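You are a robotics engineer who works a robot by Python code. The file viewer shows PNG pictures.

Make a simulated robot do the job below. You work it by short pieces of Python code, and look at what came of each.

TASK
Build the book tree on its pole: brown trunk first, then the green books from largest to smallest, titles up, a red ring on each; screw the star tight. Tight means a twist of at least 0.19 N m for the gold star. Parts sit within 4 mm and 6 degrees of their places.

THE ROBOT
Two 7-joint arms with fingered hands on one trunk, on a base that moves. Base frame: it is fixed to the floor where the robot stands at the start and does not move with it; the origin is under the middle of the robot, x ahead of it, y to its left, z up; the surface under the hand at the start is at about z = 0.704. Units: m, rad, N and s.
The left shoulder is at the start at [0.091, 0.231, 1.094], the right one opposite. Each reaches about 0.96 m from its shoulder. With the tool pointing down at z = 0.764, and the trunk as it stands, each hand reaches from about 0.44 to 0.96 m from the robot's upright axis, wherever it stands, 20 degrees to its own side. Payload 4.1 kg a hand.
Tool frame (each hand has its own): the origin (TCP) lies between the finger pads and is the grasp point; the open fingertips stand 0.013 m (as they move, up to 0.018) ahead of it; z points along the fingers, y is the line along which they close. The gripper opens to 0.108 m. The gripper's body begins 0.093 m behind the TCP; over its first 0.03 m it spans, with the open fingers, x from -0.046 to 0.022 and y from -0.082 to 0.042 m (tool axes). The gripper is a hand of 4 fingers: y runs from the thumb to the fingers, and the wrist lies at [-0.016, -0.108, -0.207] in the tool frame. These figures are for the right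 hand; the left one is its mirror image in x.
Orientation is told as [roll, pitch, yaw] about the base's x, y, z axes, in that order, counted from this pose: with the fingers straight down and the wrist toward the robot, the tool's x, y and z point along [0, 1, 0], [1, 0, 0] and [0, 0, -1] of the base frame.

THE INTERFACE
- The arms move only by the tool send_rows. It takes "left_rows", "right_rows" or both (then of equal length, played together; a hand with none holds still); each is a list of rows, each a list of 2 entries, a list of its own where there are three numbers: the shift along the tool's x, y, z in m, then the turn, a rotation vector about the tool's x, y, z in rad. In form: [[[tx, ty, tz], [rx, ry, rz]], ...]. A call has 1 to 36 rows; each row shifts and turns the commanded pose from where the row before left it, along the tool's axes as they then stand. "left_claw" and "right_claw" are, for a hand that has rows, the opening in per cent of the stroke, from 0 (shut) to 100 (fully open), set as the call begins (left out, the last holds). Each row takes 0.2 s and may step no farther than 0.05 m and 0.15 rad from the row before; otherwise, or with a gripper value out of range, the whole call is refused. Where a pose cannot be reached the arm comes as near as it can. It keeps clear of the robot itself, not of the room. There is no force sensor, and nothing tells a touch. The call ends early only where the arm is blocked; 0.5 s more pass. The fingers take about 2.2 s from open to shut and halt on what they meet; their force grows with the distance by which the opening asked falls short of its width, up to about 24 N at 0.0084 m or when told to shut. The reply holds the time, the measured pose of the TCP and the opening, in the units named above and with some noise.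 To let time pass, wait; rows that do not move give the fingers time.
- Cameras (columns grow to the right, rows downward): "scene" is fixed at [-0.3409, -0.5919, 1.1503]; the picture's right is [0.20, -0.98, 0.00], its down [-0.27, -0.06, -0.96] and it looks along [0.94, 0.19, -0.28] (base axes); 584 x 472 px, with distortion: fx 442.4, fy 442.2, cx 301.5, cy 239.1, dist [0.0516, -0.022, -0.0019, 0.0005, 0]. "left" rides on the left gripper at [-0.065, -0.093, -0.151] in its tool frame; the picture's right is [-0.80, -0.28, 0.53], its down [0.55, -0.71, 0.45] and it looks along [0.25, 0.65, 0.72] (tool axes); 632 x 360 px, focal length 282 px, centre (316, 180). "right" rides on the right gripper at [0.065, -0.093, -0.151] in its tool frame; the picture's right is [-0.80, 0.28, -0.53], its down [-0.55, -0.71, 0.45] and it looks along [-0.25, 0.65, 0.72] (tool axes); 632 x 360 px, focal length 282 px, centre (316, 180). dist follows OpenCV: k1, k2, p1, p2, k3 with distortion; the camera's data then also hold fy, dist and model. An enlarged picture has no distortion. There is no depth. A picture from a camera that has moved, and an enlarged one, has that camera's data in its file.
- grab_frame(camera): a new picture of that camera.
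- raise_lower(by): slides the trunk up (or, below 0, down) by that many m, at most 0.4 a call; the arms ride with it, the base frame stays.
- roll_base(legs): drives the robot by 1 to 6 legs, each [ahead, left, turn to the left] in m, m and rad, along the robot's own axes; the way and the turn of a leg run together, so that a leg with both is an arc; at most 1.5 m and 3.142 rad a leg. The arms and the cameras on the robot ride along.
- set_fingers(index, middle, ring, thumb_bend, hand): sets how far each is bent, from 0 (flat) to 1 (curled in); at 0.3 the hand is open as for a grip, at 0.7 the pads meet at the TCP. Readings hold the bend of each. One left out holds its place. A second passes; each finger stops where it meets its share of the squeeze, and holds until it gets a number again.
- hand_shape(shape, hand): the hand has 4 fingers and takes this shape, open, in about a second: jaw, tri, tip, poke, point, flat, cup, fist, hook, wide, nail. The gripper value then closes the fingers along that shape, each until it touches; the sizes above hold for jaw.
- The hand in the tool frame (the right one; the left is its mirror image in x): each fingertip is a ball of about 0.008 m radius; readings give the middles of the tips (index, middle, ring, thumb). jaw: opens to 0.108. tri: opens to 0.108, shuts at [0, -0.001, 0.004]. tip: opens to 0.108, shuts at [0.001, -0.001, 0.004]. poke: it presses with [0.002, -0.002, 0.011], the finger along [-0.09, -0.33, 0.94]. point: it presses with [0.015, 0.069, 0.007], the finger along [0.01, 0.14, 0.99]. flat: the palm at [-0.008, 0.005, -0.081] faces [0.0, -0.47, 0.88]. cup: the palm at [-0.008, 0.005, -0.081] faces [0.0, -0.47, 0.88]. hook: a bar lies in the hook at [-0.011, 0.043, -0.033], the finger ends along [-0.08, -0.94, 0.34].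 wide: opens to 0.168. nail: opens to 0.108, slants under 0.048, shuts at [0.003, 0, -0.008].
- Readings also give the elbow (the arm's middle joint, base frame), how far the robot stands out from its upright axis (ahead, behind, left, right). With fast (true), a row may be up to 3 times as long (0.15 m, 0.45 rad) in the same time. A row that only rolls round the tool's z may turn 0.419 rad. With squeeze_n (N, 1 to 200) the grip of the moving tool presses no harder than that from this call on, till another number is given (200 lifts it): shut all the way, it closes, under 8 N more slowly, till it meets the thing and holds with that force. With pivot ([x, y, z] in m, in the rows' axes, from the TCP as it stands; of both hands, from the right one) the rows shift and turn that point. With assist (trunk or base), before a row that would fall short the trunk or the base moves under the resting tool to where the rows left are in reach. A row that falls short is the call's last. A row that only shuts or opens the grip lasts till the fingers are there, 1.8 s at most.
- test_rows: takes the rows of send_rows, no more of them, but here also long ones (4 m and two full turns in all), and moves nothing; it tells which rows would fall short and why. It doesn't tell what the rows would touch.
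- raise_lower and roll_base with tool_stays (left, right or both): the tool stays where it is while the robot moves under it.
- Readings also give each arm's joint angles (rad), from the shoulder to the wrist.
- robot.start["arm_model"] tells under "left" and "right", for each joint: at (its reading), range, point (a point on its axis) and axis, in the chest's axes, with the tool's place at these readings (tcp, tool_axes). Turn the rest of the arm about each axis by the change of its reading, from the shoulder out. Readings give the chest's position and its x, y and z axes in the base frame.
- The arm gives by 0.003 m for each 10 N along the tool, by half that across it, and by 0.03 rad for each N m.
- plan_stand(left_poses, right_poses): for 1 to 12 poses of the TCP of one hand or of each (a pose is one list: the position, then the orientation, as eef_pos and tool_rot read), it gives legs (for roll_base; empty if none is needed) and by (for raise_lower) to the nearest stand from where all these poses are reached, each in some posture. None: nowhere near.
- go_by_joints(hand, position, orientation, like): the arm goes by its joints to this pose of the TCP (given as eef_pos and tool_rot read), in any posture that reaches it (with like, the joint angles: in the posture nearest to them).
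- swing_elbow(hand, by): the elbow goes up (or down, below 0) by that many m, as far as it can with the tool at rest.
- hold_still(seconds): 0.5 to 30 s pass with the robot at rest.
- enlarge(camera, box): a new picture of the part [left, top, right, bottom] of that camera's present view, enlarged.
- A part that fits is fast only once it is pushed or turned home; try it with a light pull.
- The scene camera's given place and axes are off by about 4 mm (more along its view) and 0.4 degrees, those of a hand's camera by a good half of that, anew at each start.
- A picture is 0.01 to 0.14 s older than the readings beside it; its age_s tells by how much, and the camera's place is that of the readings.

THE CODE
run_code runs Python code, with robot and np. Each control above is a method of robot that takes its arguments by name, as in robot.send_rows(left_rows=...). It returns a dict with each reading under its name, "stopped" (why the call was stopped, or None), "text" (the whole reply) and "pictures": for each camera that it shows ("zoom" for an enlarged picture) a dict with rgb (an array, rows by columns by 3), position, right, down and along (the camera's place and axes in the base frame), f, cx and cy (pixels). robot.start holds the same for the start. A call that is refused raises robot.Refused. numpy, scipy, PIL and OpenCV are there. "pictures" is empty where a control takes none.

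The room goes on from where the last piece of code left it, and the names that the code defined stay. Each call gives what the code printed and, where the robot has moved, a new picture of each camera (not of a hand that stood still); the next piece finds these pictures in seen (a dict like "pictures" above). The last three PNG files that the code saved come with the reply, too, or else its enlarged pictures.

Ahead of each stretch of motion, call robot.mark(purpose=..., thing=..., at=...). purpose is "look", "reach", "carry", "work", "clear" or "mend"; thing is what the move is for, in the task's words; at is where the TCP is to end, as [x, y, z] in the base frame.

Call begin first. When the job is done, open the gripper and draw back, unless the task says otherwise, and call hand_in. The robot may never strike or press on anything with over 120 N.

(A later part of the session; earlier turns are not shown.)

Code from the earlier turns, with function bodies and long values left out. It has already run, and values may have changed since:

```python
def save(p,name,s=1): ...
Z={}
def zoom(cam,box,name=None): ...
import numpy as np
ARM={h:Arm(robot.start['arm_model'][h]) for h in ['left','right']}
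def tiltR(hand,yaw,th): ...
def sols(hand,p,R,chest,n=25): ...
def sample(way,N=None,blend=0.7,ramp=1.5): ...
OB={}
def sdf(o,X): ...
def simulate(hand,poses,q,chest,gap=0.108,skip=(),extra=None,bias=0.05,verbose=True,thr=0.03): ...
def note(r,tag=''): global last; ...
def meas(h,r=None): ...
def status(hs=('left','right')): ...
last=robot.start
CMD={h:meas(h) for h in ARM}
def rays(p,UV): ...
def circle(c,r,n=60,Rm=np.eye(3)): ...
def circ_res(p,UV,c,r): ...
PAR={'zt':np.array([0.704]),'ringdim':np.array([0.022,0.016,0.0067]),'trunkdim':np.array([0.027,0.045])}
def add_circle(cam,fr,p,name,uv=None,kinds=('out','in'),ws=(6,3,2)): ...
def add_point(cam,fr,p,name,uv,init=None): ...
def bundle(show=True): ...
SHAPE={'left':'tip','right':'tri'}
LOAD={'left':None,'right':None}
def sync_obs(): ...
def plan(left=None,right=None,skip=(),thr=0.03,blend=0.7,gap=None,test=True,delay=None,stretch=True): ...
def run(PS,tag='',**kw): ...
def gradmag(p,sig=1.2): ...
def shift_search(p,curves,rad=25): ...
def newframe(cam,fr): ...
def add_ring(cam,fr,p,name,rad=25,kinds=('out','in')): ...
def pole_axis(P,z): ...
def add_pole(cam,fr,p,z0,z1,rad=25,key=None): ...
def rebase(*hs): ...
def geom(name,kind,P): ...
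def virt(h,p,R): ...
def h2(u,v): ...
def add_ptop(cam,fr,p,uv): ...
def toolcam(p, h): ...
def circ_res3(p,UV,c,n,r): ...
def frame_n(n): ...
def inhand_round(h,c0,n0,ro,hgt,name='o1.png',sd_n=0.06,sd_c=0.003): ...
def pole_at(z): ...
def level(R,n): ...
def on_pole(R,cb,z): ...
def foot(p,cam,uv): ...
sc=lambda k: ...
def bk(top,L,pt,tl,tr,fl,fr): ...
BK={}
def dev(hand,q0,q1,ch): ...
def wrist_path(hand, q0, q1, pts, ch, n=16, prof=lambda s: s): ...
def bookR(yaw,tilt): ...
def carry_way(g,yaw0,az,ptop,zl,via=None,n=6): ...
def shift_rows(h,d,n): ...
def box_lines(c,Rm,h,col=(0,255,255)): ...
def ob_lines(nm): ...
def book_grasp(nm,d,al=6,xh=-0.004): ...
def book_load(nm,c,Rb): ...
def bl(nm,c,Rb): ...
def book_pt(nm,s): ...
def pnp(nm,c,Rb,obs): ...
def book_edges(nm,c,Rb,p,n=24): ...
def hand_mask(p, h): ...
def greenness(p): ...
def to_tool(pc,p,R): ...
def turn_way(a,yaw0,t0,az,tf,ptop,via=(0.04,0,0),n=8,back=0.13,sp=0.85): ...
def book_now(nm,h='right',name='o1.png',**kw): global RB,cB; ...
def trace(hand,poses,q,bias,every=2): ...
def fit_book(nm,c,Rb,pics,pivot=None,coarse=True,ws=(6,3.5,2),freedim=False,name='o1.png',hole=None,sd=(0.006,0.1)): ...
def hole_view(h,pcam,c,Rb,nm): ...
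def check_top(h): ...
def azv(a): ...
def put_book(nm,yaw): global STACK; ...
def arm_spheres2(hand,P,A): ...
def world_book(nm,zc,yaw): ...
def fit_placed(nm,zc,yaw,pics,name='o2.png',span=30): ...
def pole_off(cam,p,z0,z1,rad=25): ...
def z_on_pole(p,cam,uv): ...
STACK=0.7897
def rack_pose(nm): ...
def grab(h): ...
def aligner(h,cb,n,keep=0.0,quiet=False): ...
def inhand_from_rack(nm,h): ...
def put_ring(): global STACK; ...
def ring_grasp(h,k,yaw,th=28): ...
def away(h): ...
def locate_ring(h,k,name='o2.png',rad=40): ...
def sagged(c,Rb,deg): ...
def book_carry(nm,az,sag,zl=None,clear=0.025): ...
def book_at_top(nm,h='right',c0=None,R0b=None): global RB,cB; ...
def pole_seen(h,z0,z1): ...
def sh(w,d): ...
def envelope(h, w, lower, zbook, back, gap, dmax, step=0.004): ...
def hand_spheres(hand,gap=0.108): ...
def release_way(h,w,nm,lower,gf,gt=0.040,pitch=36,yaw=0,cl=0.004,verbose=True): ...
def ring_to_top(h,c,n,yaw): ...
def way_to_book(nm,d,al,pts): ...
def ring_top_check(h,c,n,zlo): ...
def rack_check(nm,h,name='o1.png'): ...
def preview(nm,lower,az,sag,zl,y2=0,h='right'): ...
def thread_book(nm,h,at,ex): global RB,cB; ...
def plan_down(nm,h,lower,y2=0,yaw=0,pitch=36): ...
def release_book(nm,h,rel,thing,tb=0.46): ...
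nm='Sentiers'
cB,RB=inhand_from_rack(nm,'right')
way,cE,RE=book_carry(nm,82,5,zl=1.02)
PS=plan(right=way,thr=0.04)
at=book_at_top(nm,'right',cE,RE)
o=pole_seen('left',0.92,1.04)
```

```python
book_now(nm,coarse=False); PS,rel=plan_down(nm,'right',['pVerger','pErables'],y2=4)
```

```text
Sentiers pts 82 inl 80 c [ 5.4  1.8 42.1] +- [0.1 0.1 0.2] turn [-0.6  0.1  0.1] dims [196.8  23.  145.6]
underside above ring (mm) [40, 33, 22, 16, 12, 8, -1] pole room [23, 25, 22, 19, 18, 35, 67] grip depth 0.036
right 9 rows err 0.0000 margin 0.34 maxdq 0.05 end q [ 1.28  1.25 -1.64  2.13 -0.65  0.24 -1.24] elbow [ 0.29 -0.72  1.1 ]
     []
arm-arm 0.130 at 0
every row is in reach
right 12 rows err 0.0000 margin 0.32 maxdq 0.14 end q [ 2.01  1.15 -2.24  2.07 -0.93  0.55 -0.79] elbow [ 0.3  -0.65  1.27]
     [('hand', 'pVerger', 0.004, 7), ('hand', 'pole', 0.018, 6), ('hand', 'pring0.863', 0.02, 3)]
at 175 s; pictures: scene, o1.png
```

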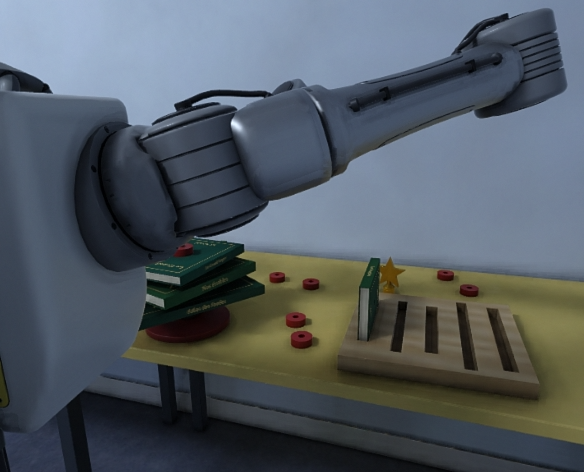

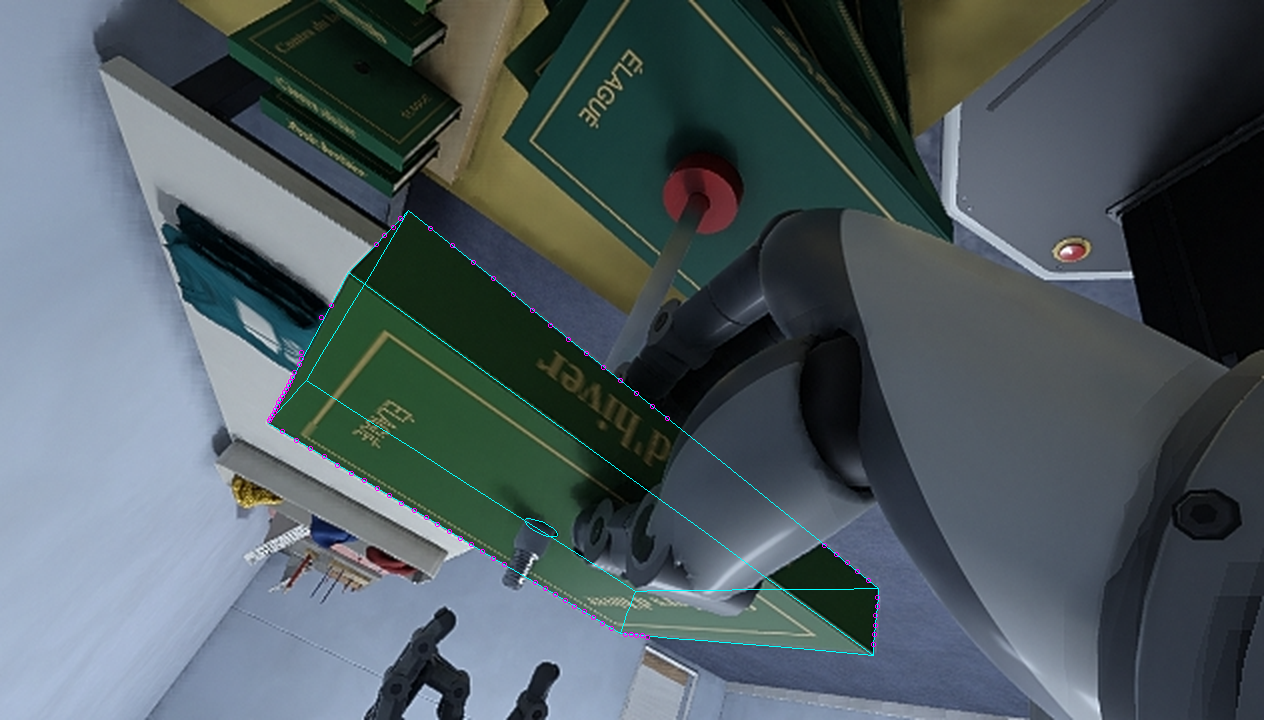

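```python
z=zoom('right',[232,250,296,305],'thread1');save(z,'o2.png',1)
robot.mark(purpose='carry',thing='fourth green book down the pole',at=PS['right'][-1][0].tolist())
run(PS,'downS');book_now(nm,coarse=False);_=aligner('right',cB-RB[:,1]*BK[nm]['t']/2,RB[:,1]);print(STACK)
```

```text
right [ 0.4629 -0.2171  0.9258] [3.021 1.462 1.309] gap 0.0165 q [ 1.3   1.25 -1.67  2.14 -0.61  0.21 -1.28] elbow [ 0.29 -0.72  1.11]
    off cmd [ 1.  -1.1  0.2] [-0.05  0.32 -0.17]
t 177.6 chest [-0.0374, -0.1899, 1.0744] base [-0.0382, -0.1895, -0.003]
Sentiers pts 103 inl 101 c [ 5.   2.7 42.3] +- [0.1 0.1 0.2] turn [-0.7 -0.5  0.2] dims [196.8  23.  145.6]
hole off axis (mm) [ 0.7 -1. ] z 0.9163 tilt 0.2 deg
0.8790402686061806
at 178 s; pictures: scene, right, o2.png, o1.png
```

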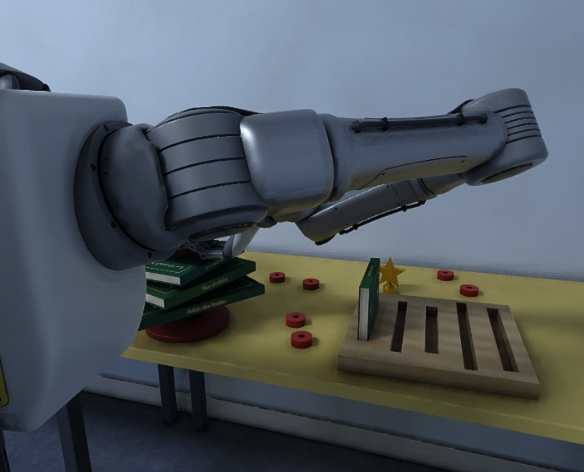

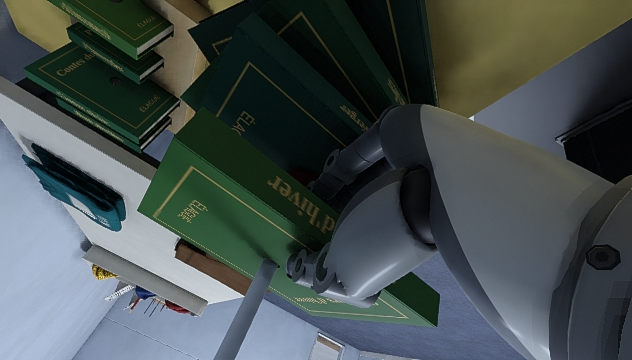

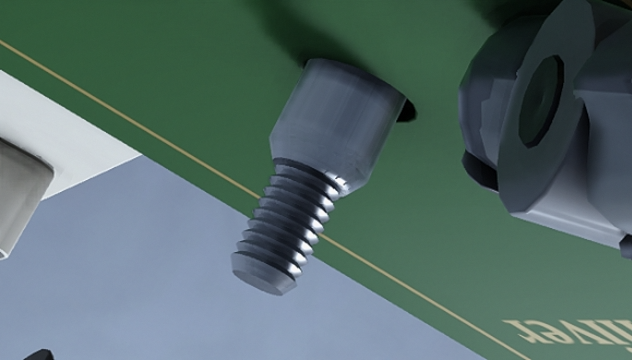

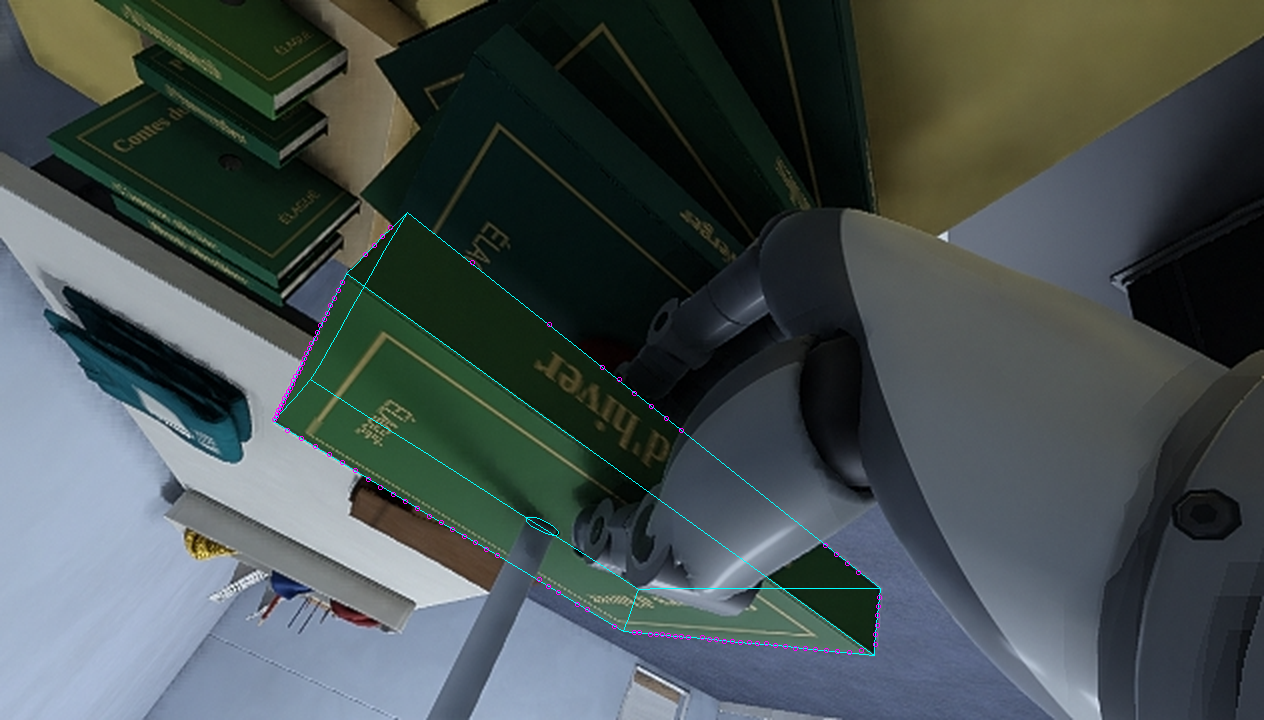

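```python
Z['RK1']=robot.grab_frame(camera='right')['pictures']['right'];Z['RK1z']=zoom('right',[10,0,230,160])
p,R=meas('right');Rw=R@RB;y0=np.degrees(np.arctan2(Rw[1,0],Rw[0,0]));print(y0)
release_book(nm,'right',rel,'fourth green book')
y,_=fit_placed(nm,STACK+BK[nm]['t']/2,y0,[grab('left'),grab('right')])
```

```text
-14.671537270564484
[[0.0088, 0.0152, 0.0038], [-0.0094, 0.0153, 0.004], [-0.0279, 0.0142, 0.0002], [-0.0035, -0.0387, 0.0032]]
right 12 rows err 0.0000 margin 0.25 maxdq 0.14 end q [ 2.05  1.13 -2.31  2.07 -0.87  0.51 -0.85] elbow [ 0.3  -0.64  1.28]
     []
arm-arm 0.277 at 0
right [ 0.4553 -0.2758  0.8918] [ 0.028  1.051 -1.605] gap 0.0407 q [ 1.96  1.16 -2.18  2.06 -0.99  0.58 -0.74] elbow [ 0.31 -0.66  1.26]
    off cmd [ 2.   0.4 -1. ] [-0.04  0.13 -0.04]
t 182.2 chest [-0.0379, -0.1905, 1.0743] base [-0.0382, -0.1895, -0.003]
Sentiers pts 112 inl 84 c [ 474.8 -173.8  890.7] +- [0.1 0.1 0.2] turn [ 0.1  0.1 -0.5] dims [196.8  23.  145.6]
yaw -13.1 tilt 0.1  z off 0.2 mm
at 182 s; pictures: scene, right, o2.png
```

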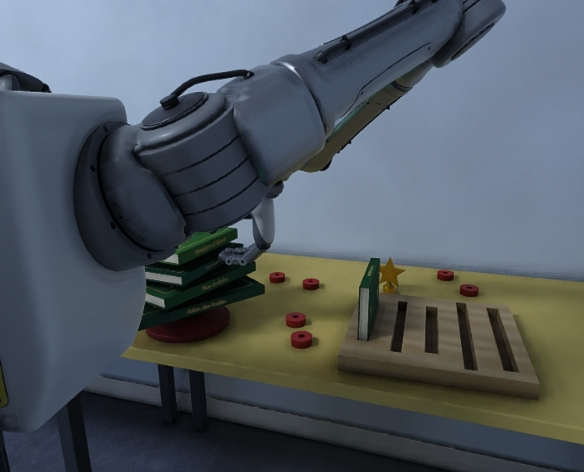

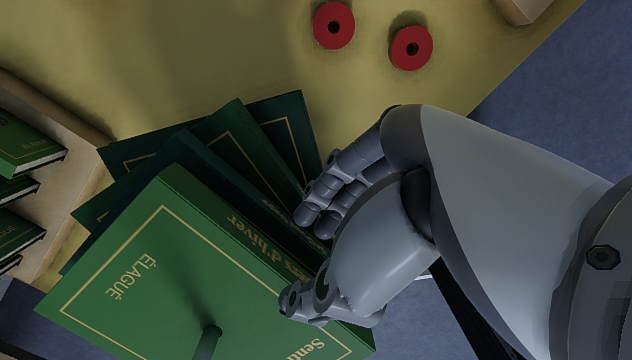

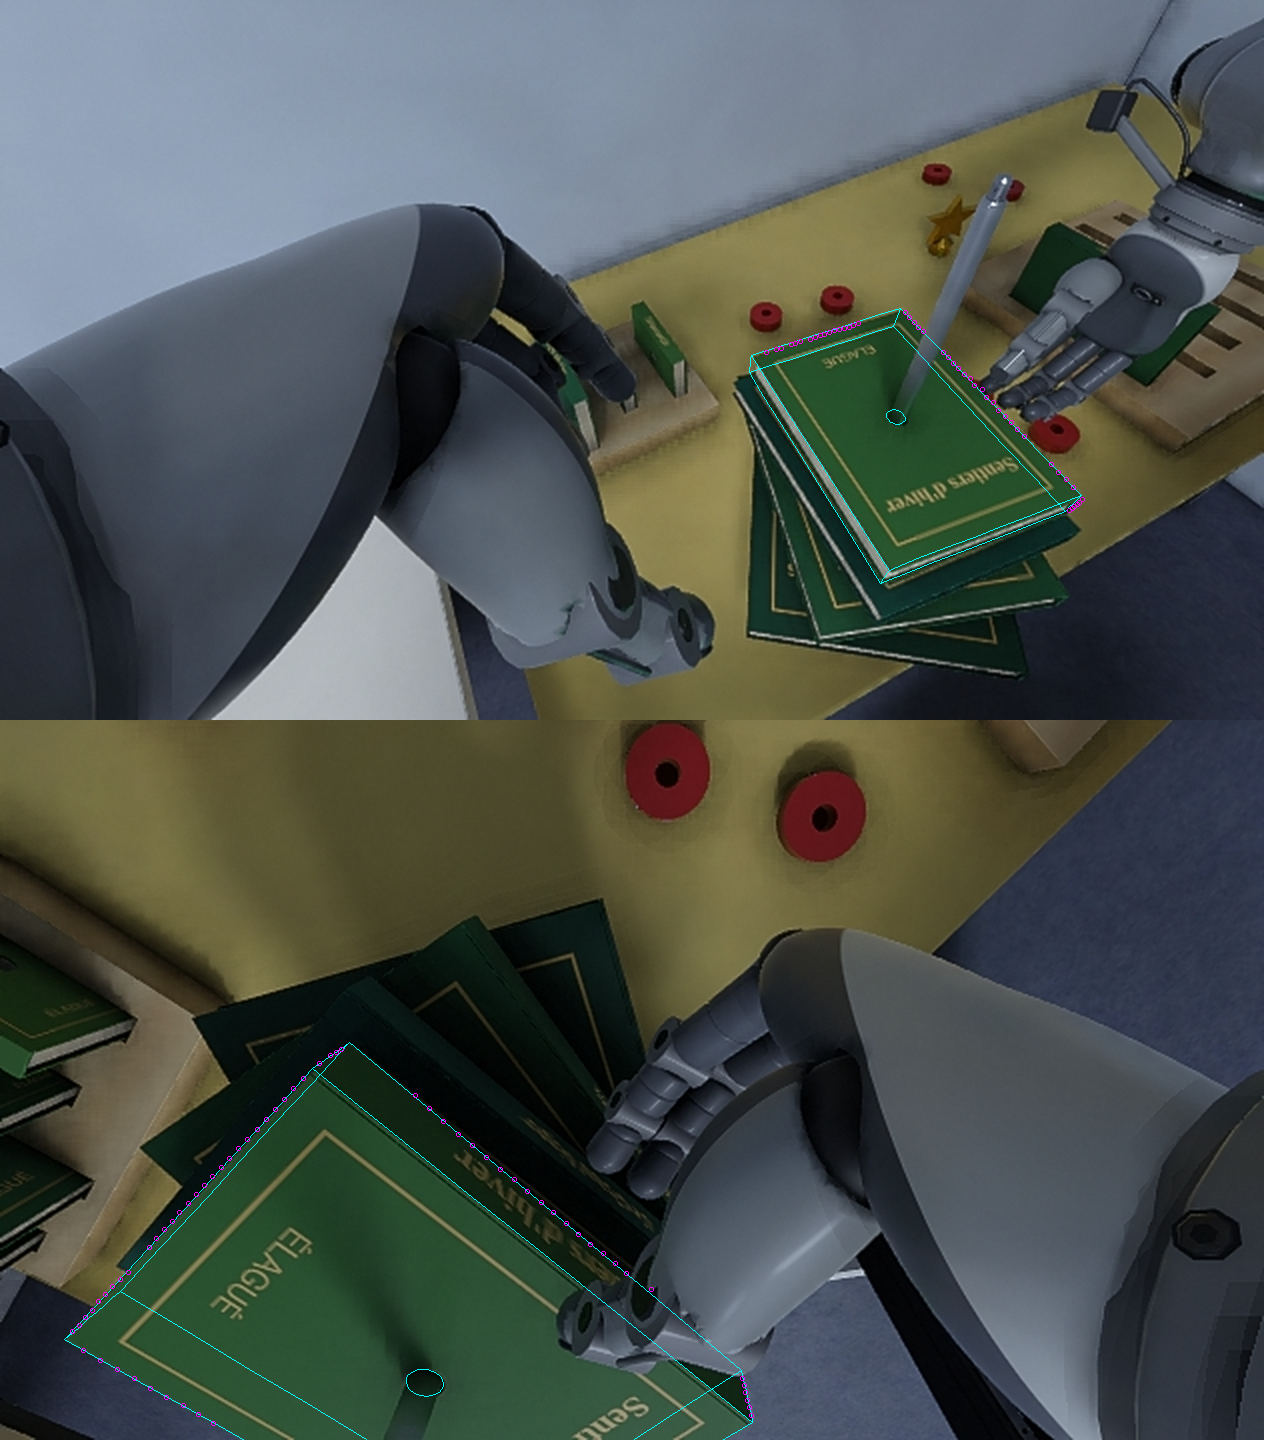

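```python
put_book('Sentiers',y);print(STACK)
ch=np.array(last['chest position']);q0=np.array(last['right_joint angles'])
print(ARM['right'].rng.T)
upR=tiltR('right',0,28).T@[0,0,1];cR0=np.array([-0.001,-0.004,-0.001])
SHAPE['right']='tip'
for k in 'CD':
  for yaw in (-40,-25,-10,5):
    g,Rg=ring_grasp('right',k,yaw);p0,R_=CMD['right']
    way=[(p0+[0,-0.04,0.01],R_,0.7),(g+[0,0,0.12],Rg),(g+[0,0,0.035],Rg,0.6),(g,Rg,0.3)]
    print(k,yaw);q,_=simulate('right',sample([CMD['right']]+way),q0,ch,gap=0.06,bias=0.002,thr=0.04,skip=['ring'+k,'table'])
    for yp in (20,):
        w2=[(g,Rg),(g+[0,0,0.1],Rg)]+ring_to_top('right',cR0,upR,yp)
        q2,_=simulate('right',sample(w2),q,ch,gap=0.04,bias=0.002,thr=0.03,skip=['ring'+k,'table'])
SHAPE['right']='jaw'
```

```text
0.9020008531802425
[[-1.1519 -0.4014 -2.5656  0.0349 -2.8623 -2.0071 -3.002 ]
 [ 2.9671  2.5656  2.5656  2.5133  2.8623  2.0071  3.002 ]]
C -40
right 19 rows err 0.0000 margin 0.13 maxdq 0.19 end q [ 1.73  0.88 -2.26  2.18 -2.73  1.12 -0.06] elbow [ 0.38 -0.59  1.18]
     [('hand', 'pSentiers', 0.021, 0), ('hand', 'ringD', 0.027, 18), ('hand', 'pErables', 0.037, 0), ('hand', 'pVerger', 0.037, 0)]
right 23 rows err 0.0000 margin 0.01 maxdq 0.44 end q [ 2.37  1.1  -2.02  1.88 -0.87  0.54 -2.36] elbow [ 0.25 -0.6   1.37]
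     [('hand', 'pole', 0.021, 22)]
C -25
right 20 rows err 0.0000 margin 0.01 maxdq 0.18 end q [ 1.6   1.09 -2.1   2.18 -2.85  0.91 -0.42] elbow [ 0.34 -0.67  1.16]
     [('hand', 'pSentiers', 0.021, 0), ('hand', 'ringD', 0.022, 19), ('hand', 'pErables', 0.037, 0), ('hand', 'pVerger', 0.037, 0)]
right 23 rows err 0.0000 margin 0.04 maxdq 0.38 end q [ 2.37  1.1  -2.02  1.88 -0.88  0.54 -2.36] elbow [ 0.25 -0.6   1.37]
     [('hand', 'pole', 0.021, 22)]
C -10
right 21 rows err 0.0000 margin 0.04 maxdq 0.16 end q [ 1.47  1.23 -1.95  2.1  -2.82  0.61 -0.8 ] elbow [ 0.3  -0.71  1.14]
     [('hand', 'ringD', 0.014, 20), ('hand', 'pSentiers', 0.022, 0), ('hand', 'Foug', 0.026, 20), ('arm', 'Foug', 0.033, 20), ('hand', 'pErables', 0.037, 0), ('hand', 'pVerger', 0.037, 0)]
right 23 rows err 0.0000 margin 0.04 maxdq 0.42 end q [ 2.36  1.1  -2.    1.88 -0.89  0.55 -2.35] elbow [ 0.25 -0.6   1.37]
     [('hand', 'pole', 0.021, 22), ('hand', 'ringD', 0.026, 0)]
C 5
right 22 rows err 0.0000 margin 0.39 maxdq 0.12 end q [ 1.3   1.3  -1.77  1.92 -2.36  0.28 -1.56] elbow [ 0.27 -0.73  1.11]
     [('hand', 'Foug', 0.008, 21), ('hand', 'ringD', 0.01, 21), ('arm', 'Foug', 0.015, 21), ('hand', 'pSentiers', 0.022, 0), ('hand', 'pErables', 0.037, 0), ('hand', 'pVerger', 0.037, 0)]
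right 23 rows err 0.0000 margin 0.24 maxdq 0.18 end q [ 2.31  1.11 -1.92  1.87 -0.96  0.59 -2.3 ] elbow [ 0.26 -0.61  1.36]
     [('hand', 'Foug', 0.017, 0), ('hand', 'pole', 0.021, 22), ('hand', 'ringD', 0.024, 0), ('arm', 'Foug', 0.029, 0)]
D -40
right 19 rows err 0.0125 margin 0.00 maxdq 0.25 end q [ 1.45  1.15 -2.02  2.43 -2.86  1.33 -0.27] elbow [ 0.32 -0.69  1.13]
     [('hand', 'rackR', 0.021, 18), ('hand', 'pSentiers', 0.021, 0), ('hand', 'Foug', 0.031, 15), ('hand', 'pErables', 0.037, 0), ('hand', 'pVerger', 0.037, 0)]
right 24 rows err 0.0085 margin 0.00 maxdq 0.35 end q [ 1.84  1.08 -1.22  1.83 -1.35  0.99 -2.06] elbow [ 0.33 -0.63  1.26]
     [('hand', 'pole', 0.021, 23), ('hand', 'rackR', 0.026, 0)]
D -25
right 20 rows err 0.0000 margin 0.00 maxdq 0.22 end q [ 1.07  1.38 -1.57  2.39 -2.86  1.02 -0.79] elbow [ 0.23 -0.76  1.08]
     [('hand', 'rackR', 0.021, 19), ('hand', 'pSentiers', 0.022, 0), ('hand', 'Foug', 0.026, 19), ('hand', 'ringC', 0.033, 19), ('hand', 'pErables', 0.037, 0), ('hand', 'pVerger', 0.037, 0)]
right 24 rows err 0.0000 margin 0.04 maxdq 0.13 end q [ 1.91  1.1  -1.33  1.84 -1.3   0.93 -2.08] elbow [ 0.32 -0.63  1.27]
     [('hand', 'pole', 0.021, 23), ('hand', 'Foug', 0.026, 0), ('hand', 'rackR', 0.027, 0)]
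D -10
right 21 rows err 0.0000 margin 0.01 maxdq 0.23 end q [ 1.17  1.45 -1.69  2.31 -2.85  0.68 -0.97] elbow [ 0.22 -0.77  1.11]
     [('hand', 'Foug', 0.02, 17), ('hand', 'pSentiers', 0.022, 0), ('hand', 'ringC', 0.022, 20), ('hand', 'rackR', 0.025, 20), ('hand', 'pErables', 0.037, 0), ('hand', 'pVerger', 0.037, 0)]
right 24 rows err 0.0000 margin 0.05 maxdq 0.16 end q [ 2.07  1.12 -1.56  1.85 -1.19  0.79 -2.14] elbow [ 0.3  -0.63  1.31]
     [('hand', 'Foug', 0.02, 0), ('hand', 'pole', 0.021, 23)]
D 5
right 22 rows err 0.0000 margin 0.19 maxdq 0.16 end q [ 1.23  1.47 -1.77  2.17 -2.68  0.34 -1.32] elbow [ 0.22 -0.77  1.12]
     [('hand', 'Foug', 0.003, 21), ('hand', 'ringC', 0.012, 21), ('hand', 'pSentiers', 0.022, 0), ('hand', 'rackR', 0.032, 21), ('hand', 'pErables', 0.037, 0), ('hand', 'pVerger', 0.037, 0)]
right 24 rows err 0.0000 margin 0.13 maxdq 0.21 end q [ 2.35  1.1  -1.99  1.88 -0.9   0.55 -2.35] elbow [ 0.26 -0.6   1.37]
     [('hand', 'Foug', 0.004, 0), ('hand', 'pole', 0.021, 23), ('hand', 'ringC', 0.026, 0)]
at 182 s; pictures: none, as the robot has not moved
```

```python
SHAPE['right']='tip'
def scan(h,poses,gap=0.06,skip=(),n=14):
    C,r=hand_spheres(h,gap)
    for lab,p,R in poses:
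        S=sols(h,p,R,ch,n=n);hc=min(((sdf(o_,C@R.T+p)-r).min(),k) for k,o_ in OB.items() if k not in skip)
        print(lab,'hand %.3f %s'%hc,[(np.round(s[0],1).tolist(),round(s[1],2)) for s in S[:3]])
for k in 'CA':
    scan('right',[('%s %d'%(k,yaw),)+ring_grasp('right',k,yaw) for yaw in (-60,-30,0,30,60,90,120)],skip=['ring'+k,'table'])
for z in (0.92,1.12):
    scan('right',[('pole %.2f %d'%(z,yaw),)+on_pole(tiltR('right',yaw,28),cR0,z) for yaw in (-30,0,30,60,90,120)],skip=['pole','pSentiers'])
SHAPE['right']='jaw'
```

```text
C -60 hand 0.021 ringD [([1.6, 0.8, -2.1, 2.1, -2.5, 1.4, 0.0], np.float64(0.4)), ([0.2, 0.4, -0.6, 2.2, -0.3, -1.8, 1.8], np.float64(0.23)), ([0.1, -0.1, 0.1, 2.3, 2.8, 1.6, -2.2], np.float64(0.1))]
C -30 hand 0.025 ringD [([1.9, -0.4, 2.5, 2.2, -0.4, -1.2, -1.2], np.float64(0.02))]
C 0 hand 0.010 ringD [([0.3, 1.0, -0.5, 1.9, -2.1, 0.8, -2.3], np.float64(0.61)), ([0.1, 0.3, -0.0, 2.2, 0.5, -1.5, 0.5], np.float64(0.33)), ([1.8, 0.9, -2.5, 2.1, 2.8, 0.6, -0.0], np.float64(0.03))]
C 30 hand -0.005 Foug [([1.6, 1.2, -2.2, 2.0, 2.0, 0.0, 0.2], np.float64(0.38)), ([1.7, -0.2, 2.3, 1.7, -0.9, -1.7, -1.7], np.float64(0.25)), ([1.7, 1.0, -2.4, 1.7, -2.4, -0.3, -1.6], np.float64(0.14))]
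C 60 hand 0.002 Foug [([1.1, 1.1, -1.3, 1.7, 2.2, -0.8, -0.5], np.float64(0.67)), ([0.7, 1.0, -0.9, 1.4, -1.1, 1.1, 2.4], np.float64(0.59)), ([1.6, -0.1, 2.2, 1.4, -1.1, -1.9, -1.9], np.float64(0.13))]
C 90 hand 0.011 pAtlas [([1.3, 0.9, -1.9, 1.2, -0.4, 1.2, 1.7], np.float64(0.63)), ([0.8, 0.8, -0.6, 1.5, 1.8, -1.6, -0.7], np.float64(0.36)), ([1.7, -0.1, 2.4, 1.5, 1.5, 1.8, 0.6], np.float64(0.16))]
C 120 hand 0.006 pAtlas [([1.3, 0.7, -1.8, 1.0, -0.7, 1.6, 1.5], np.float64(0.43)), ([1.2, 0.8, -1.3, 1.3, 2.2, -1.6, -1.2], np.float64(0.38)), ([1.6, -0.2, 2.3, 1.3, 1.3, 1.9, 0.4], np.float64(0.14))]
A -60 hand 0.007 pVerger [([1.0, 0.4, -1.1, 1.4, 0.3, -1.5, 2.3], np.float64(0.54)), ([1.6, 0.5, -2.0, 1.1, -2.0, 1.0, -0.6], np.float64(0.54)), ([0.7, 0.1, -0.4, 1.2, -0.3, -1.4, 1.8], np.float64(0.45))]
A -30 hand 0.030 ringB [([1.1, 0.7, -1.2, 1.2, -2.4, 0.9, -1.4], np.float64(0.43)), ([0.7, 0.0, -0.2, 1.3, -0.1, -1.2, 1.1], np.float64(0.41)), ([1.7, 0.5, -2.6, 1.4, 0.3, -0.4, -3.0], np.float64(0.0))]
A 0 hand 0.036 ringB [([1.0, 0.7, -1.2, 1.4, 0.9, -0.6, 1.2], np.float64(1.11)), ([1.4, 0.7, -2.0, 1.3, 0.6, -0.2, 2.1], np.float64(0.56)), ([1.0, 0.7, -1.0, 1.0, -1.8, 0.6, -2.6], np.float64(0.39))]
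A 30 hand 0.034 ringB [([1.1, 0.5, -0.9, 1.0, 1.6, -0.9, -0.0], np.float64(0.92)), ([0.9, 0.2, -0.1, 0.9, 1.0, -1.3, -0.2], np.float64(0.65)), ([1.2, 0.6, -1.6, 0.6, -0.4, 0.8, 2.4], np.float64(0.53))]
A 60 hand 0.026 ringB []
A 90 hand 0.037 ringB []
A 120 hand 0.055 ringB []
pole 0.92 -30 hand 0.029 pring0.863 [([2.1, 0.7, -1.8, 2.2, -2.0, 1.2, -0.4], np.float64(0.36)), ([1.4, 0.7, -1.4, 2.5, 0.7, -1.8, 2.7], np.float64(0.04))]
pole 0.92 0 hand 0.029 pring0.863 [([2.0, 0.9, -1.8, 2.2, -2.2, 0.8, -0.9], np.float64(0.36)), ([1.6, 1.0, -1.6, 2.5, 0.6, -1.1, 2.3], np.float64(0.06)), ([2.4, 0.7, -2.6, 2.3, 0.0, -0.6, -3.0], np.float64(0.01))]
pole 0.92 30 hand 0.029 pring0.863 [([1.0, 0.7, -0.7, 1.9, -1.9, 1.2, -2.3], np.float64(0.57)), ([1.8, 1.0, -1.8, 1.9, -1.5, 0.4, -2.2], np.float64(0.57))]
pole 0.92 60 hand 0.029 pring0.863 [([0.9, 0.6, -0.6, 2.1, 1.5, -1.4, 0.5], np.float64(0.45)), ([2.3, 0.6, -2.5, 1.7, -2.4, -0.6, -1.2], np.float64(0.11))]
pole 0.92 90 hand 0.029 pring0.863 [([1.3, 0.7, -1.2, 1.4, -0.9, 1.3, 2.6], np.float64(0.41)), ([2.2, 0.4, -2.5, 1.5, -2.6, -1.1, -1.4], np.float64(0.11))]
pole 0.92 120 hand 0.029 pring0.863 [([1.4, 0.5, -1.3, 1.1, -0.8, 1.6, 2.1], np.float64(0.36)), ([1.4, 0.5, -0.9, 1.5, 2.2, -1.7, -0.6], np.float64(0.31)), ([2.2, 0.3, -2.4, 1.2, -2.8, -1.4, -1.5], np.float64(0.06))]
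pole 1.12 -30 hand 0.228 pring0.863 [([2.4, 0.9, -1.7, 2.0, -1.6, 1.2, -0.9], np.float64(0.55)), ([2.3, 1.0, -1.6, 2.4, 1.4, -1.3, 2.6], np.float64(0.15))]
pole 1.12 0 hand 0.228 pring0.863 [([2.2, 1.1, -1.7, 2.4, 1.3, -0.9, 2.1], np.float64(0.16))]
pole 1.12 30 hand 0.228 pring0.863 [([1.5, 0.9, -0.7, 1.8, -1.5, 1.3, -2.3], np.float64(0.72)), ([1.3, 0.8, -0.5, 2.2, 1.5, -1.5, 1.3], np.float64(0.34)), ([2.2, 1.1, -1.6, 2.2, 1.8, -0.6, 1.2], np.float64(0.32))]
pole 1.12 60 hand 0.228 pring0.863 [([2.3, 1.0, -2.1, 1.7, -0.0, 0.8, 2.6], np.float64(0.41)), ([1.4, 0.7, -0.6, 1.5, -1.3, 1.5, -2.9], np.float64(0.13)), ([2.6, -0.3, 2.5, 1.5, -1.4, -2.0, -1.2], np.float64(0.05))]
pole 1.12 90 hand 0.228 pring0.863 [([2.0, 0.8, -1.9, 1.4, -0.2, 1.3, 2.3], np.float64(0.67)), ([1.5, 0.7, -0.7, 1.6, 2.2, -1.6, 0.1], np.float64(0.41))]
pole 1.12 120 hand 0.228 pring0.863 []
at 182 s; pictures: none, as the robot has not moved
```

```python
g,Rg=ring_grasp('right','C',0);p,R=meas('right');p0,R_=CMD['right']
way=[(p0+[0,-0.04,0.005],R_,0.7),(g+[0,0.01,0.11],Rg),(g+[0,0,0.04],Rg,0.6)]
PS=plan(right=way,thr=0.04,gap={'right':(0.016,0.04)},skip=['table'])
SHAPE['right']='tip';q=trace('right',PS['right'],np.array(last['right_joint angles']),0.002)[-1];print(q)
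simulate('right',[way[-1][:2]],q,ch,gap=0.108,thr=0.04,bias=0.002)
simulate('right',sample([way[-1][:2],(g,Rg,0.3)]),q,ch,gap=0.062,thr=0.04,bias=0.002);SHAPE['right']='jaw'
```

```text
right 18 rows err 0.0000 margin 0.33 maxdq 0.14 end q [ 1.53  1.31 -1.94  2.04 -2.54  0.37 -1.21] elbow [ 0.28 -0.72  1.16]
     [('hand', 'ringC', 0.015, 17), ('hand', 'pSentiers', 0.022, 0), ('hand', 'pVerger', 0.029, 0), ('hand', 'Foug', 0.036, 17), ('hand', 'ringD', 0.037, 17)]
arm-arm 0.315 at 0
every row is in reach
[ 1.5334  1.3126 -1.9408  2.0357 -2.5354  0.3689 -1.2067]
right 1 rows err 0.0000 margin 0.33 maxdq 0.00 end q [ 1.53  1.31 -1.94  2.04 -2.53  0.37 -1.21] elbow [ 0.28 -0.72  1.16]
     [('hand', 'ringD', 0.028, 0), ('hand', 'Foug', 0.036, 0)]
right 5 rows err 0.0000 margin 0.22 maxdq 0.04 end q [ 1.38  1.28 -1.85  2.   -2.64  0.39 -1.17] elbow [ 0.28 -0.72  1.13]
     [('hand', 'table', 0.001, 4), ('hand', 'ringC', 0.007, 4), ('hand', 'ringD', 0.01, 4), ('hand', 'Foug', 0.013, 4), ('arm', 'Foug', 0.019, 4)]
at 182 s; pictures: scene
```

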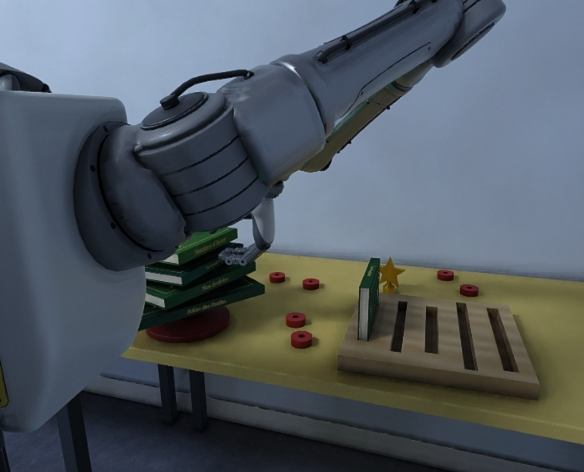

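```python
robot.mark(purpose='reach',thing='red ring',at=g.tolist())
run(PS,'toC')
note(robot.hand_shape(shape='tip',hand='right'),'tipR');SHAPE['right']='tip';status(['right'])
cxy=locate_ring('right','C');print(cxy-PAR['ringC'])
```

```text
right [ 0.513  -0.4072  0.7555] [ 0.49   0.005 -0.001] gap 0.0407 q [ 1.5   1.32 -1.9   2.04 -2.52  0.38 -1.24] elbow [ 0.28 -0.73  1.16]
    off cmd [-1.  -0.2 -2.8] [ 0.08  0.29 -0.06]
t 186.4 chest [-0.0369, -0.1898, 1.0739] base [-0.0382, -0.1895, -0.003]
right [ 0.513  -0.4072  0.7557] [ 0.49   0.005 -0.001] gap 0.1056 q [ 1.5   1.32 -1.9   2.04 -2.52  0.38 -1.24] elbow [ 0.28 -0.73  1.16]
    off cmd [-1.  -0.2 -2.6] [ 0.08  0.29 -0.06]
t 187.3 chest [-0.0369, -0.1898, 1.0739] base [-0.0382, -0.1895, -0.003]
ring C seen - expected (mm) [ 2.3 -0.1] [ 2.3 -0.2] 43 61
[ 0.0023 -0.0001]
at 187 s; pictures: scene, right, o2.png
```

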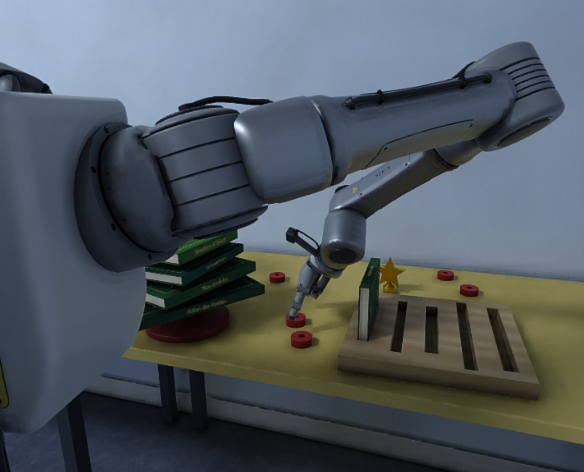

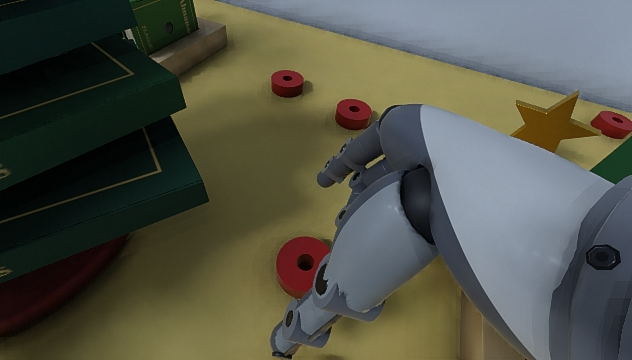

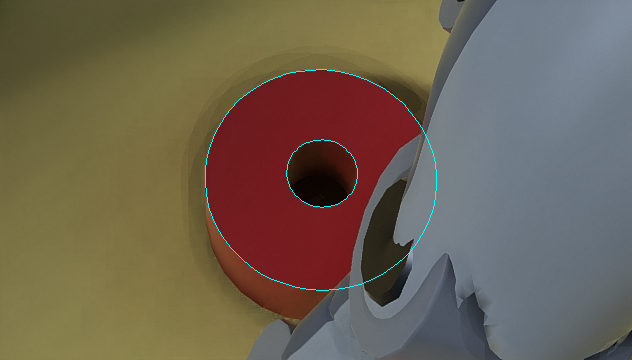

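```python
Z['RS1']=robot.grab_frame(camera='right')['pictures']['right'];Z['RS1z']=zoom('right',[490,70,632,170])
PAR['ringC']=cxy;g,Rg=ring_grasp('right','C',0);rebase('right')
PS=plan(right=[(g+[0,0,0.02],Rg,0.2),(g,Rg,0.2)],thr=0.02,gap={'right':0.062},test=False,blend=0.3)
run(PS,'dC',right_claw=58)
c2=locate_ring('right','C');print(last['right_fingertips'])
```

```text
right 6 rows err 0.0000 margin 0.25 maxdq 0.03 end q [ 1.37  1.28 -1.83  1.99 -2.61  0.39 -1.21] elbow [ 0.28 -0.73  1.12]
     [('hand', 'table', 0.001, 5), ('hand', 'ringC', 0.004, 5), ('hand', 'ringD', 0.011, 5), ('hand', 'Foug', 0.013, 5), ('arm', 'Foug', 0.018, 5)]
arm-arm 0.318 at 0
right [ 0.5167 -0.4096  0.7177] [ 0.488  0.005 -0.001] gap 0.0632 q [ 1.31  1.29 -1.76  1.98 -2.56  0.39 -1.3 ] elbow [ 0.28 -0.74  1.11]
    off cmd [ 0.4 -2.5 -0.6] [-0.04  0.29 -0.06]
t 189.0 chest [-0.0364, -0.1896, 1.0765] base [-0.0382, -0.1895, -0.003]
ring C seen - expected (mm) [0.5 0.7] [0.5 0.6] 42 61
[[0.0, 0.0389, 0.0037], [-0.0087, -0.0042, -0.0503], [-0.0275, -0.0075, -0.0587], [-0.0035, -0.039, 0.0036]]
at 189 s; pictures: scene, right, o2.png
```

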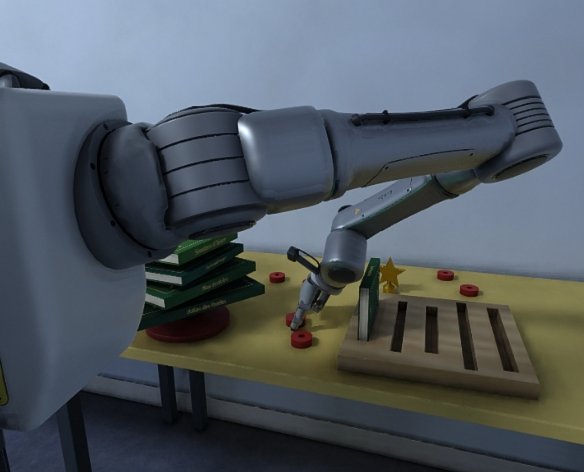

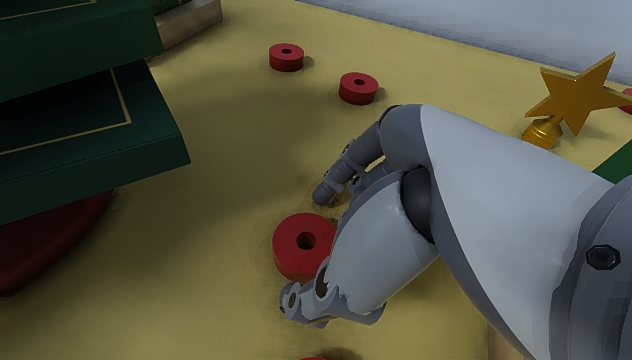

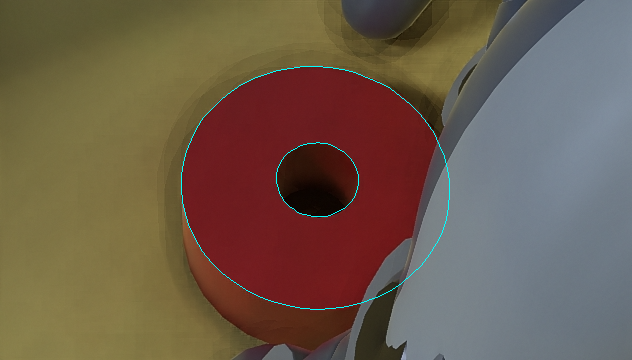

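```python
Z['RS2']=robot.grab_frame(camera='right')['pictures']['right'];Z['RS2z']=zoom('right',[500,40,632,160]);save(Z['RS2z'],'o1.png',2)
p,R=meas('right');g2,_=ring_grasp('right','C',0);d=(g2+np.r_[c2-PAR['ringC'],0]-p)*[0.7,0.9,0];print(d)
w=(CMD['right'][0]+d,CMD['right'][1])
run({'right':[w]*5},'gC',right_claw=0,squeeze_n=12);print(last['right_fingertips'])
OB.pop('ringC');cR,nR=inhand_round('right',cR0,upR,0.0219,0.016,'o2.png')
def ring_load(c,n): return circle(c-n*0.008,0.014,10,frame_n(n)),np.full(10,0.008)
LOAD['right']=ring_load(cR,nR);print(LOAD['right'][0].shape)
```

```text
[0.0001 0.0028 0.    ]
right [ 0.5181 -0.4047  0.718 ] [ 0.492  0.006 -0.001] gap 0.0373 q [ 1.3   1.28 -1.75  1.98 -2.56  0.4  -1.29] elbow [ 0.28 -0.73  1.11]
    off cmd [ 1.7 -0.4 -0.3] [ 0.19  0.34 -0.06]
t 190.4 chest [-0.0362, -0.1895, 1.0763] base [-0.0382, -0.1895, -0.003]
[[-0.0003, 0.0229, 0.005], [-0.0087, -0.0042, -0.0503], [-0.0275, -0.0075, -0.0587], [-0.0025, -0.0321, 0.0033]]
right top centre [-0.9 -2.3 -3.4] n [ 0.4737 -0.0065 -0.8807] tilt from prior 0.5 deg inliers 53 41
(11, 3)
at 190 s; pictures: scene, right, o1.png, o2.png
```

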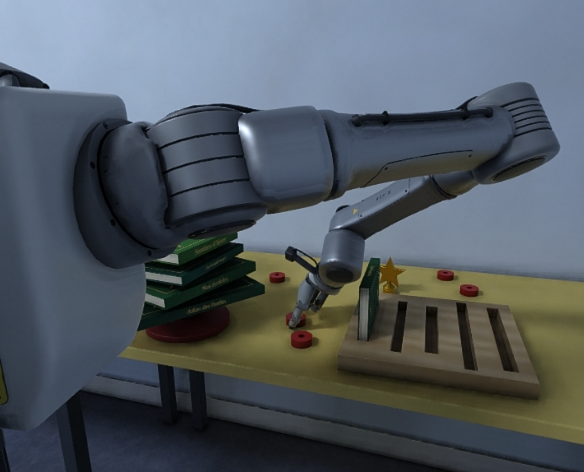

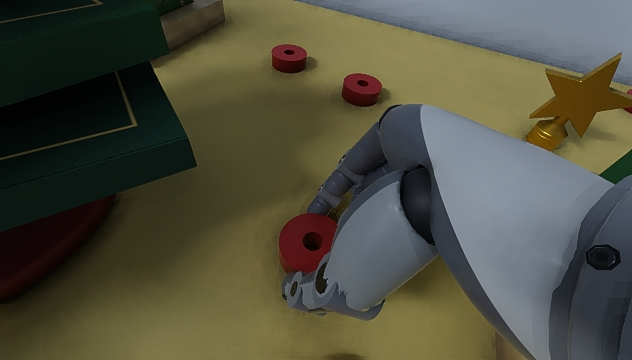

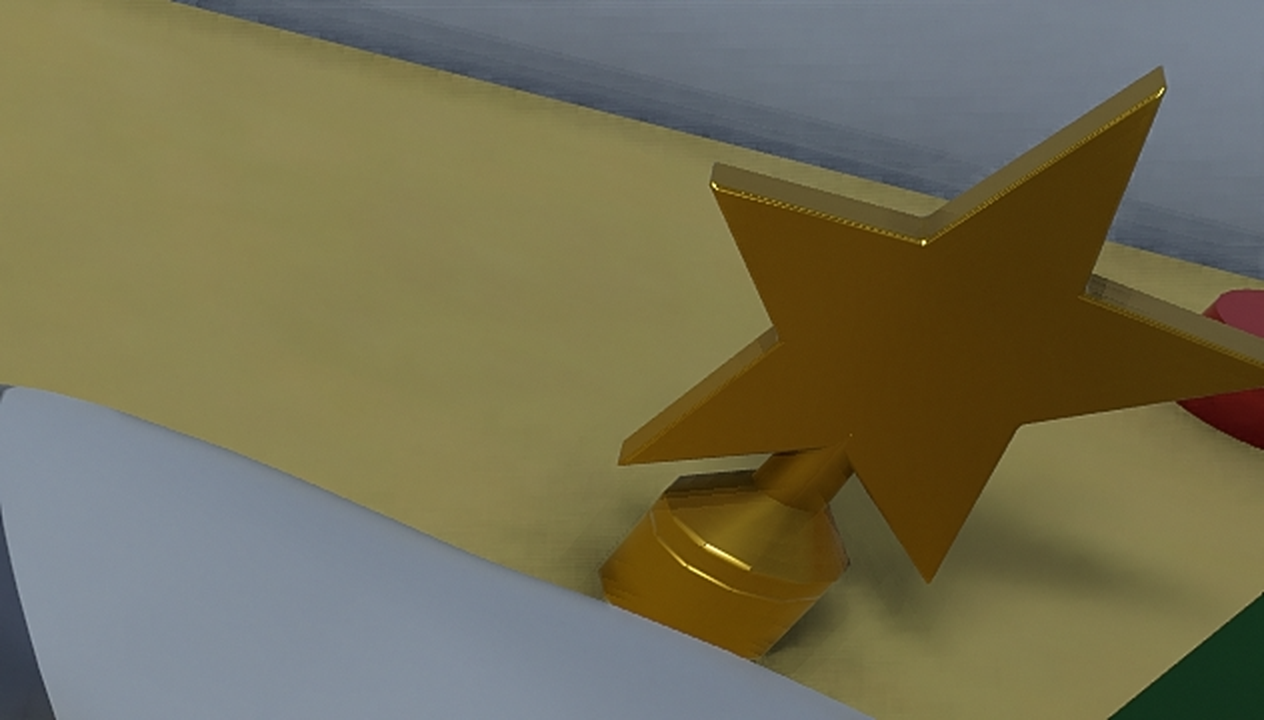

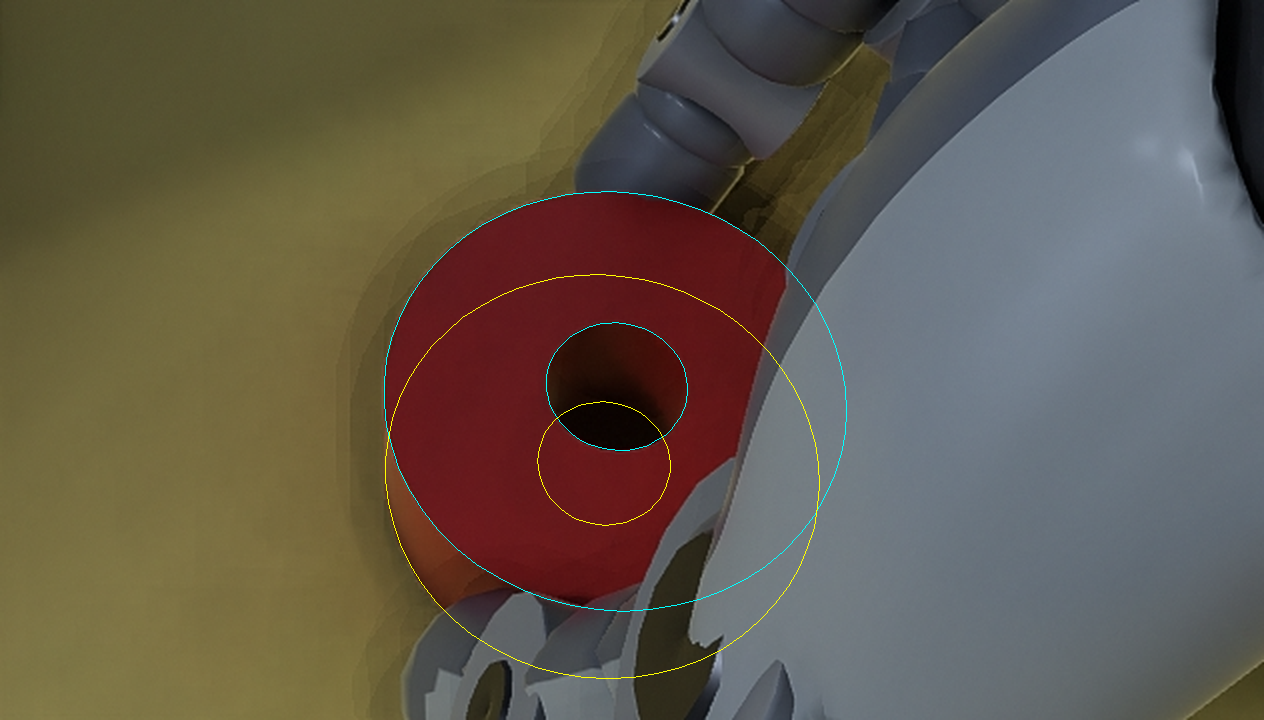

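```python
def ring_load(c,n):
    X=circle(c-n*0.008,0.014,10,frame_n(n));return X,np.full(len(X),0.008)
LOAD['right']=ring_load(cR,nR);p0,R_=CMD['right']
tw=ring_to_top('right',cR,nR,25)
way=[(p0+[0,0.002,0.04],R_,0.45),(p0+[0,0.03,0.22],level(tiltR('right',12,28),nR))]+tw[:-1]+[(tw[-1][0],tw[-1][1],0.15)]
PS=plan(right=way,thr=0.04,skip=['table'])
robot.mark(purpose='carry',thing='red ring to the pole top',at=PS['right'][-1][0].tolist())
run(PS,'upC');cR,nR,at,o=ring_top_check('right',cR,nR,0.94)
```

```text
right 23 rows err 0.0000 margin 0.28 maxdq 0.72 end q [ 2.24  1.12 -1.87  1.86 -0.89  0.61 -2.44] elbow [ 0.27 -0.61  1.34]
     [('load', 'pole', 0.013, 22), ('hand', 'Foug', 0.019, 0), ('hand', 'pole', 0.02, 22), ('hand', 'ringD', 0.023, 0), ('arm', 'Foug', 0.026, 0), ('load', 'pAtlas', 0.036, 3)]
arm-arm 0.184 at 22
every row is in reach
right [ 0.4752 -0.1696  1.1343] [0.497 0.009 0.429] gap 0.0347 q [ 1.57  0.94 -0.82  1.8  -1.48  1.25 -2.12] elbow [ 0.37 -0.62  1.17]
    off cmd [1.2 2.3 1.5] [ 0.12  0.21 -0.42]
t 197.3 chest [-0.0371, -0.1897, 1.0717] base [-0.0382, -0.1895, -0.003]
right top centre [-0.9 -2.5 -3.5] n [ 0.4615 -0.0087 -0.8871] tilt from prior 0.8 deg inliers 49 38
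hole off axis (mm) [0.9 2.4] z 1.1210 tilt 1.0 deg
right pole offset -0.71 mm along [-0.55  0.84] width 11.8
at 197 s; pictures: scene, right, o2.png
```

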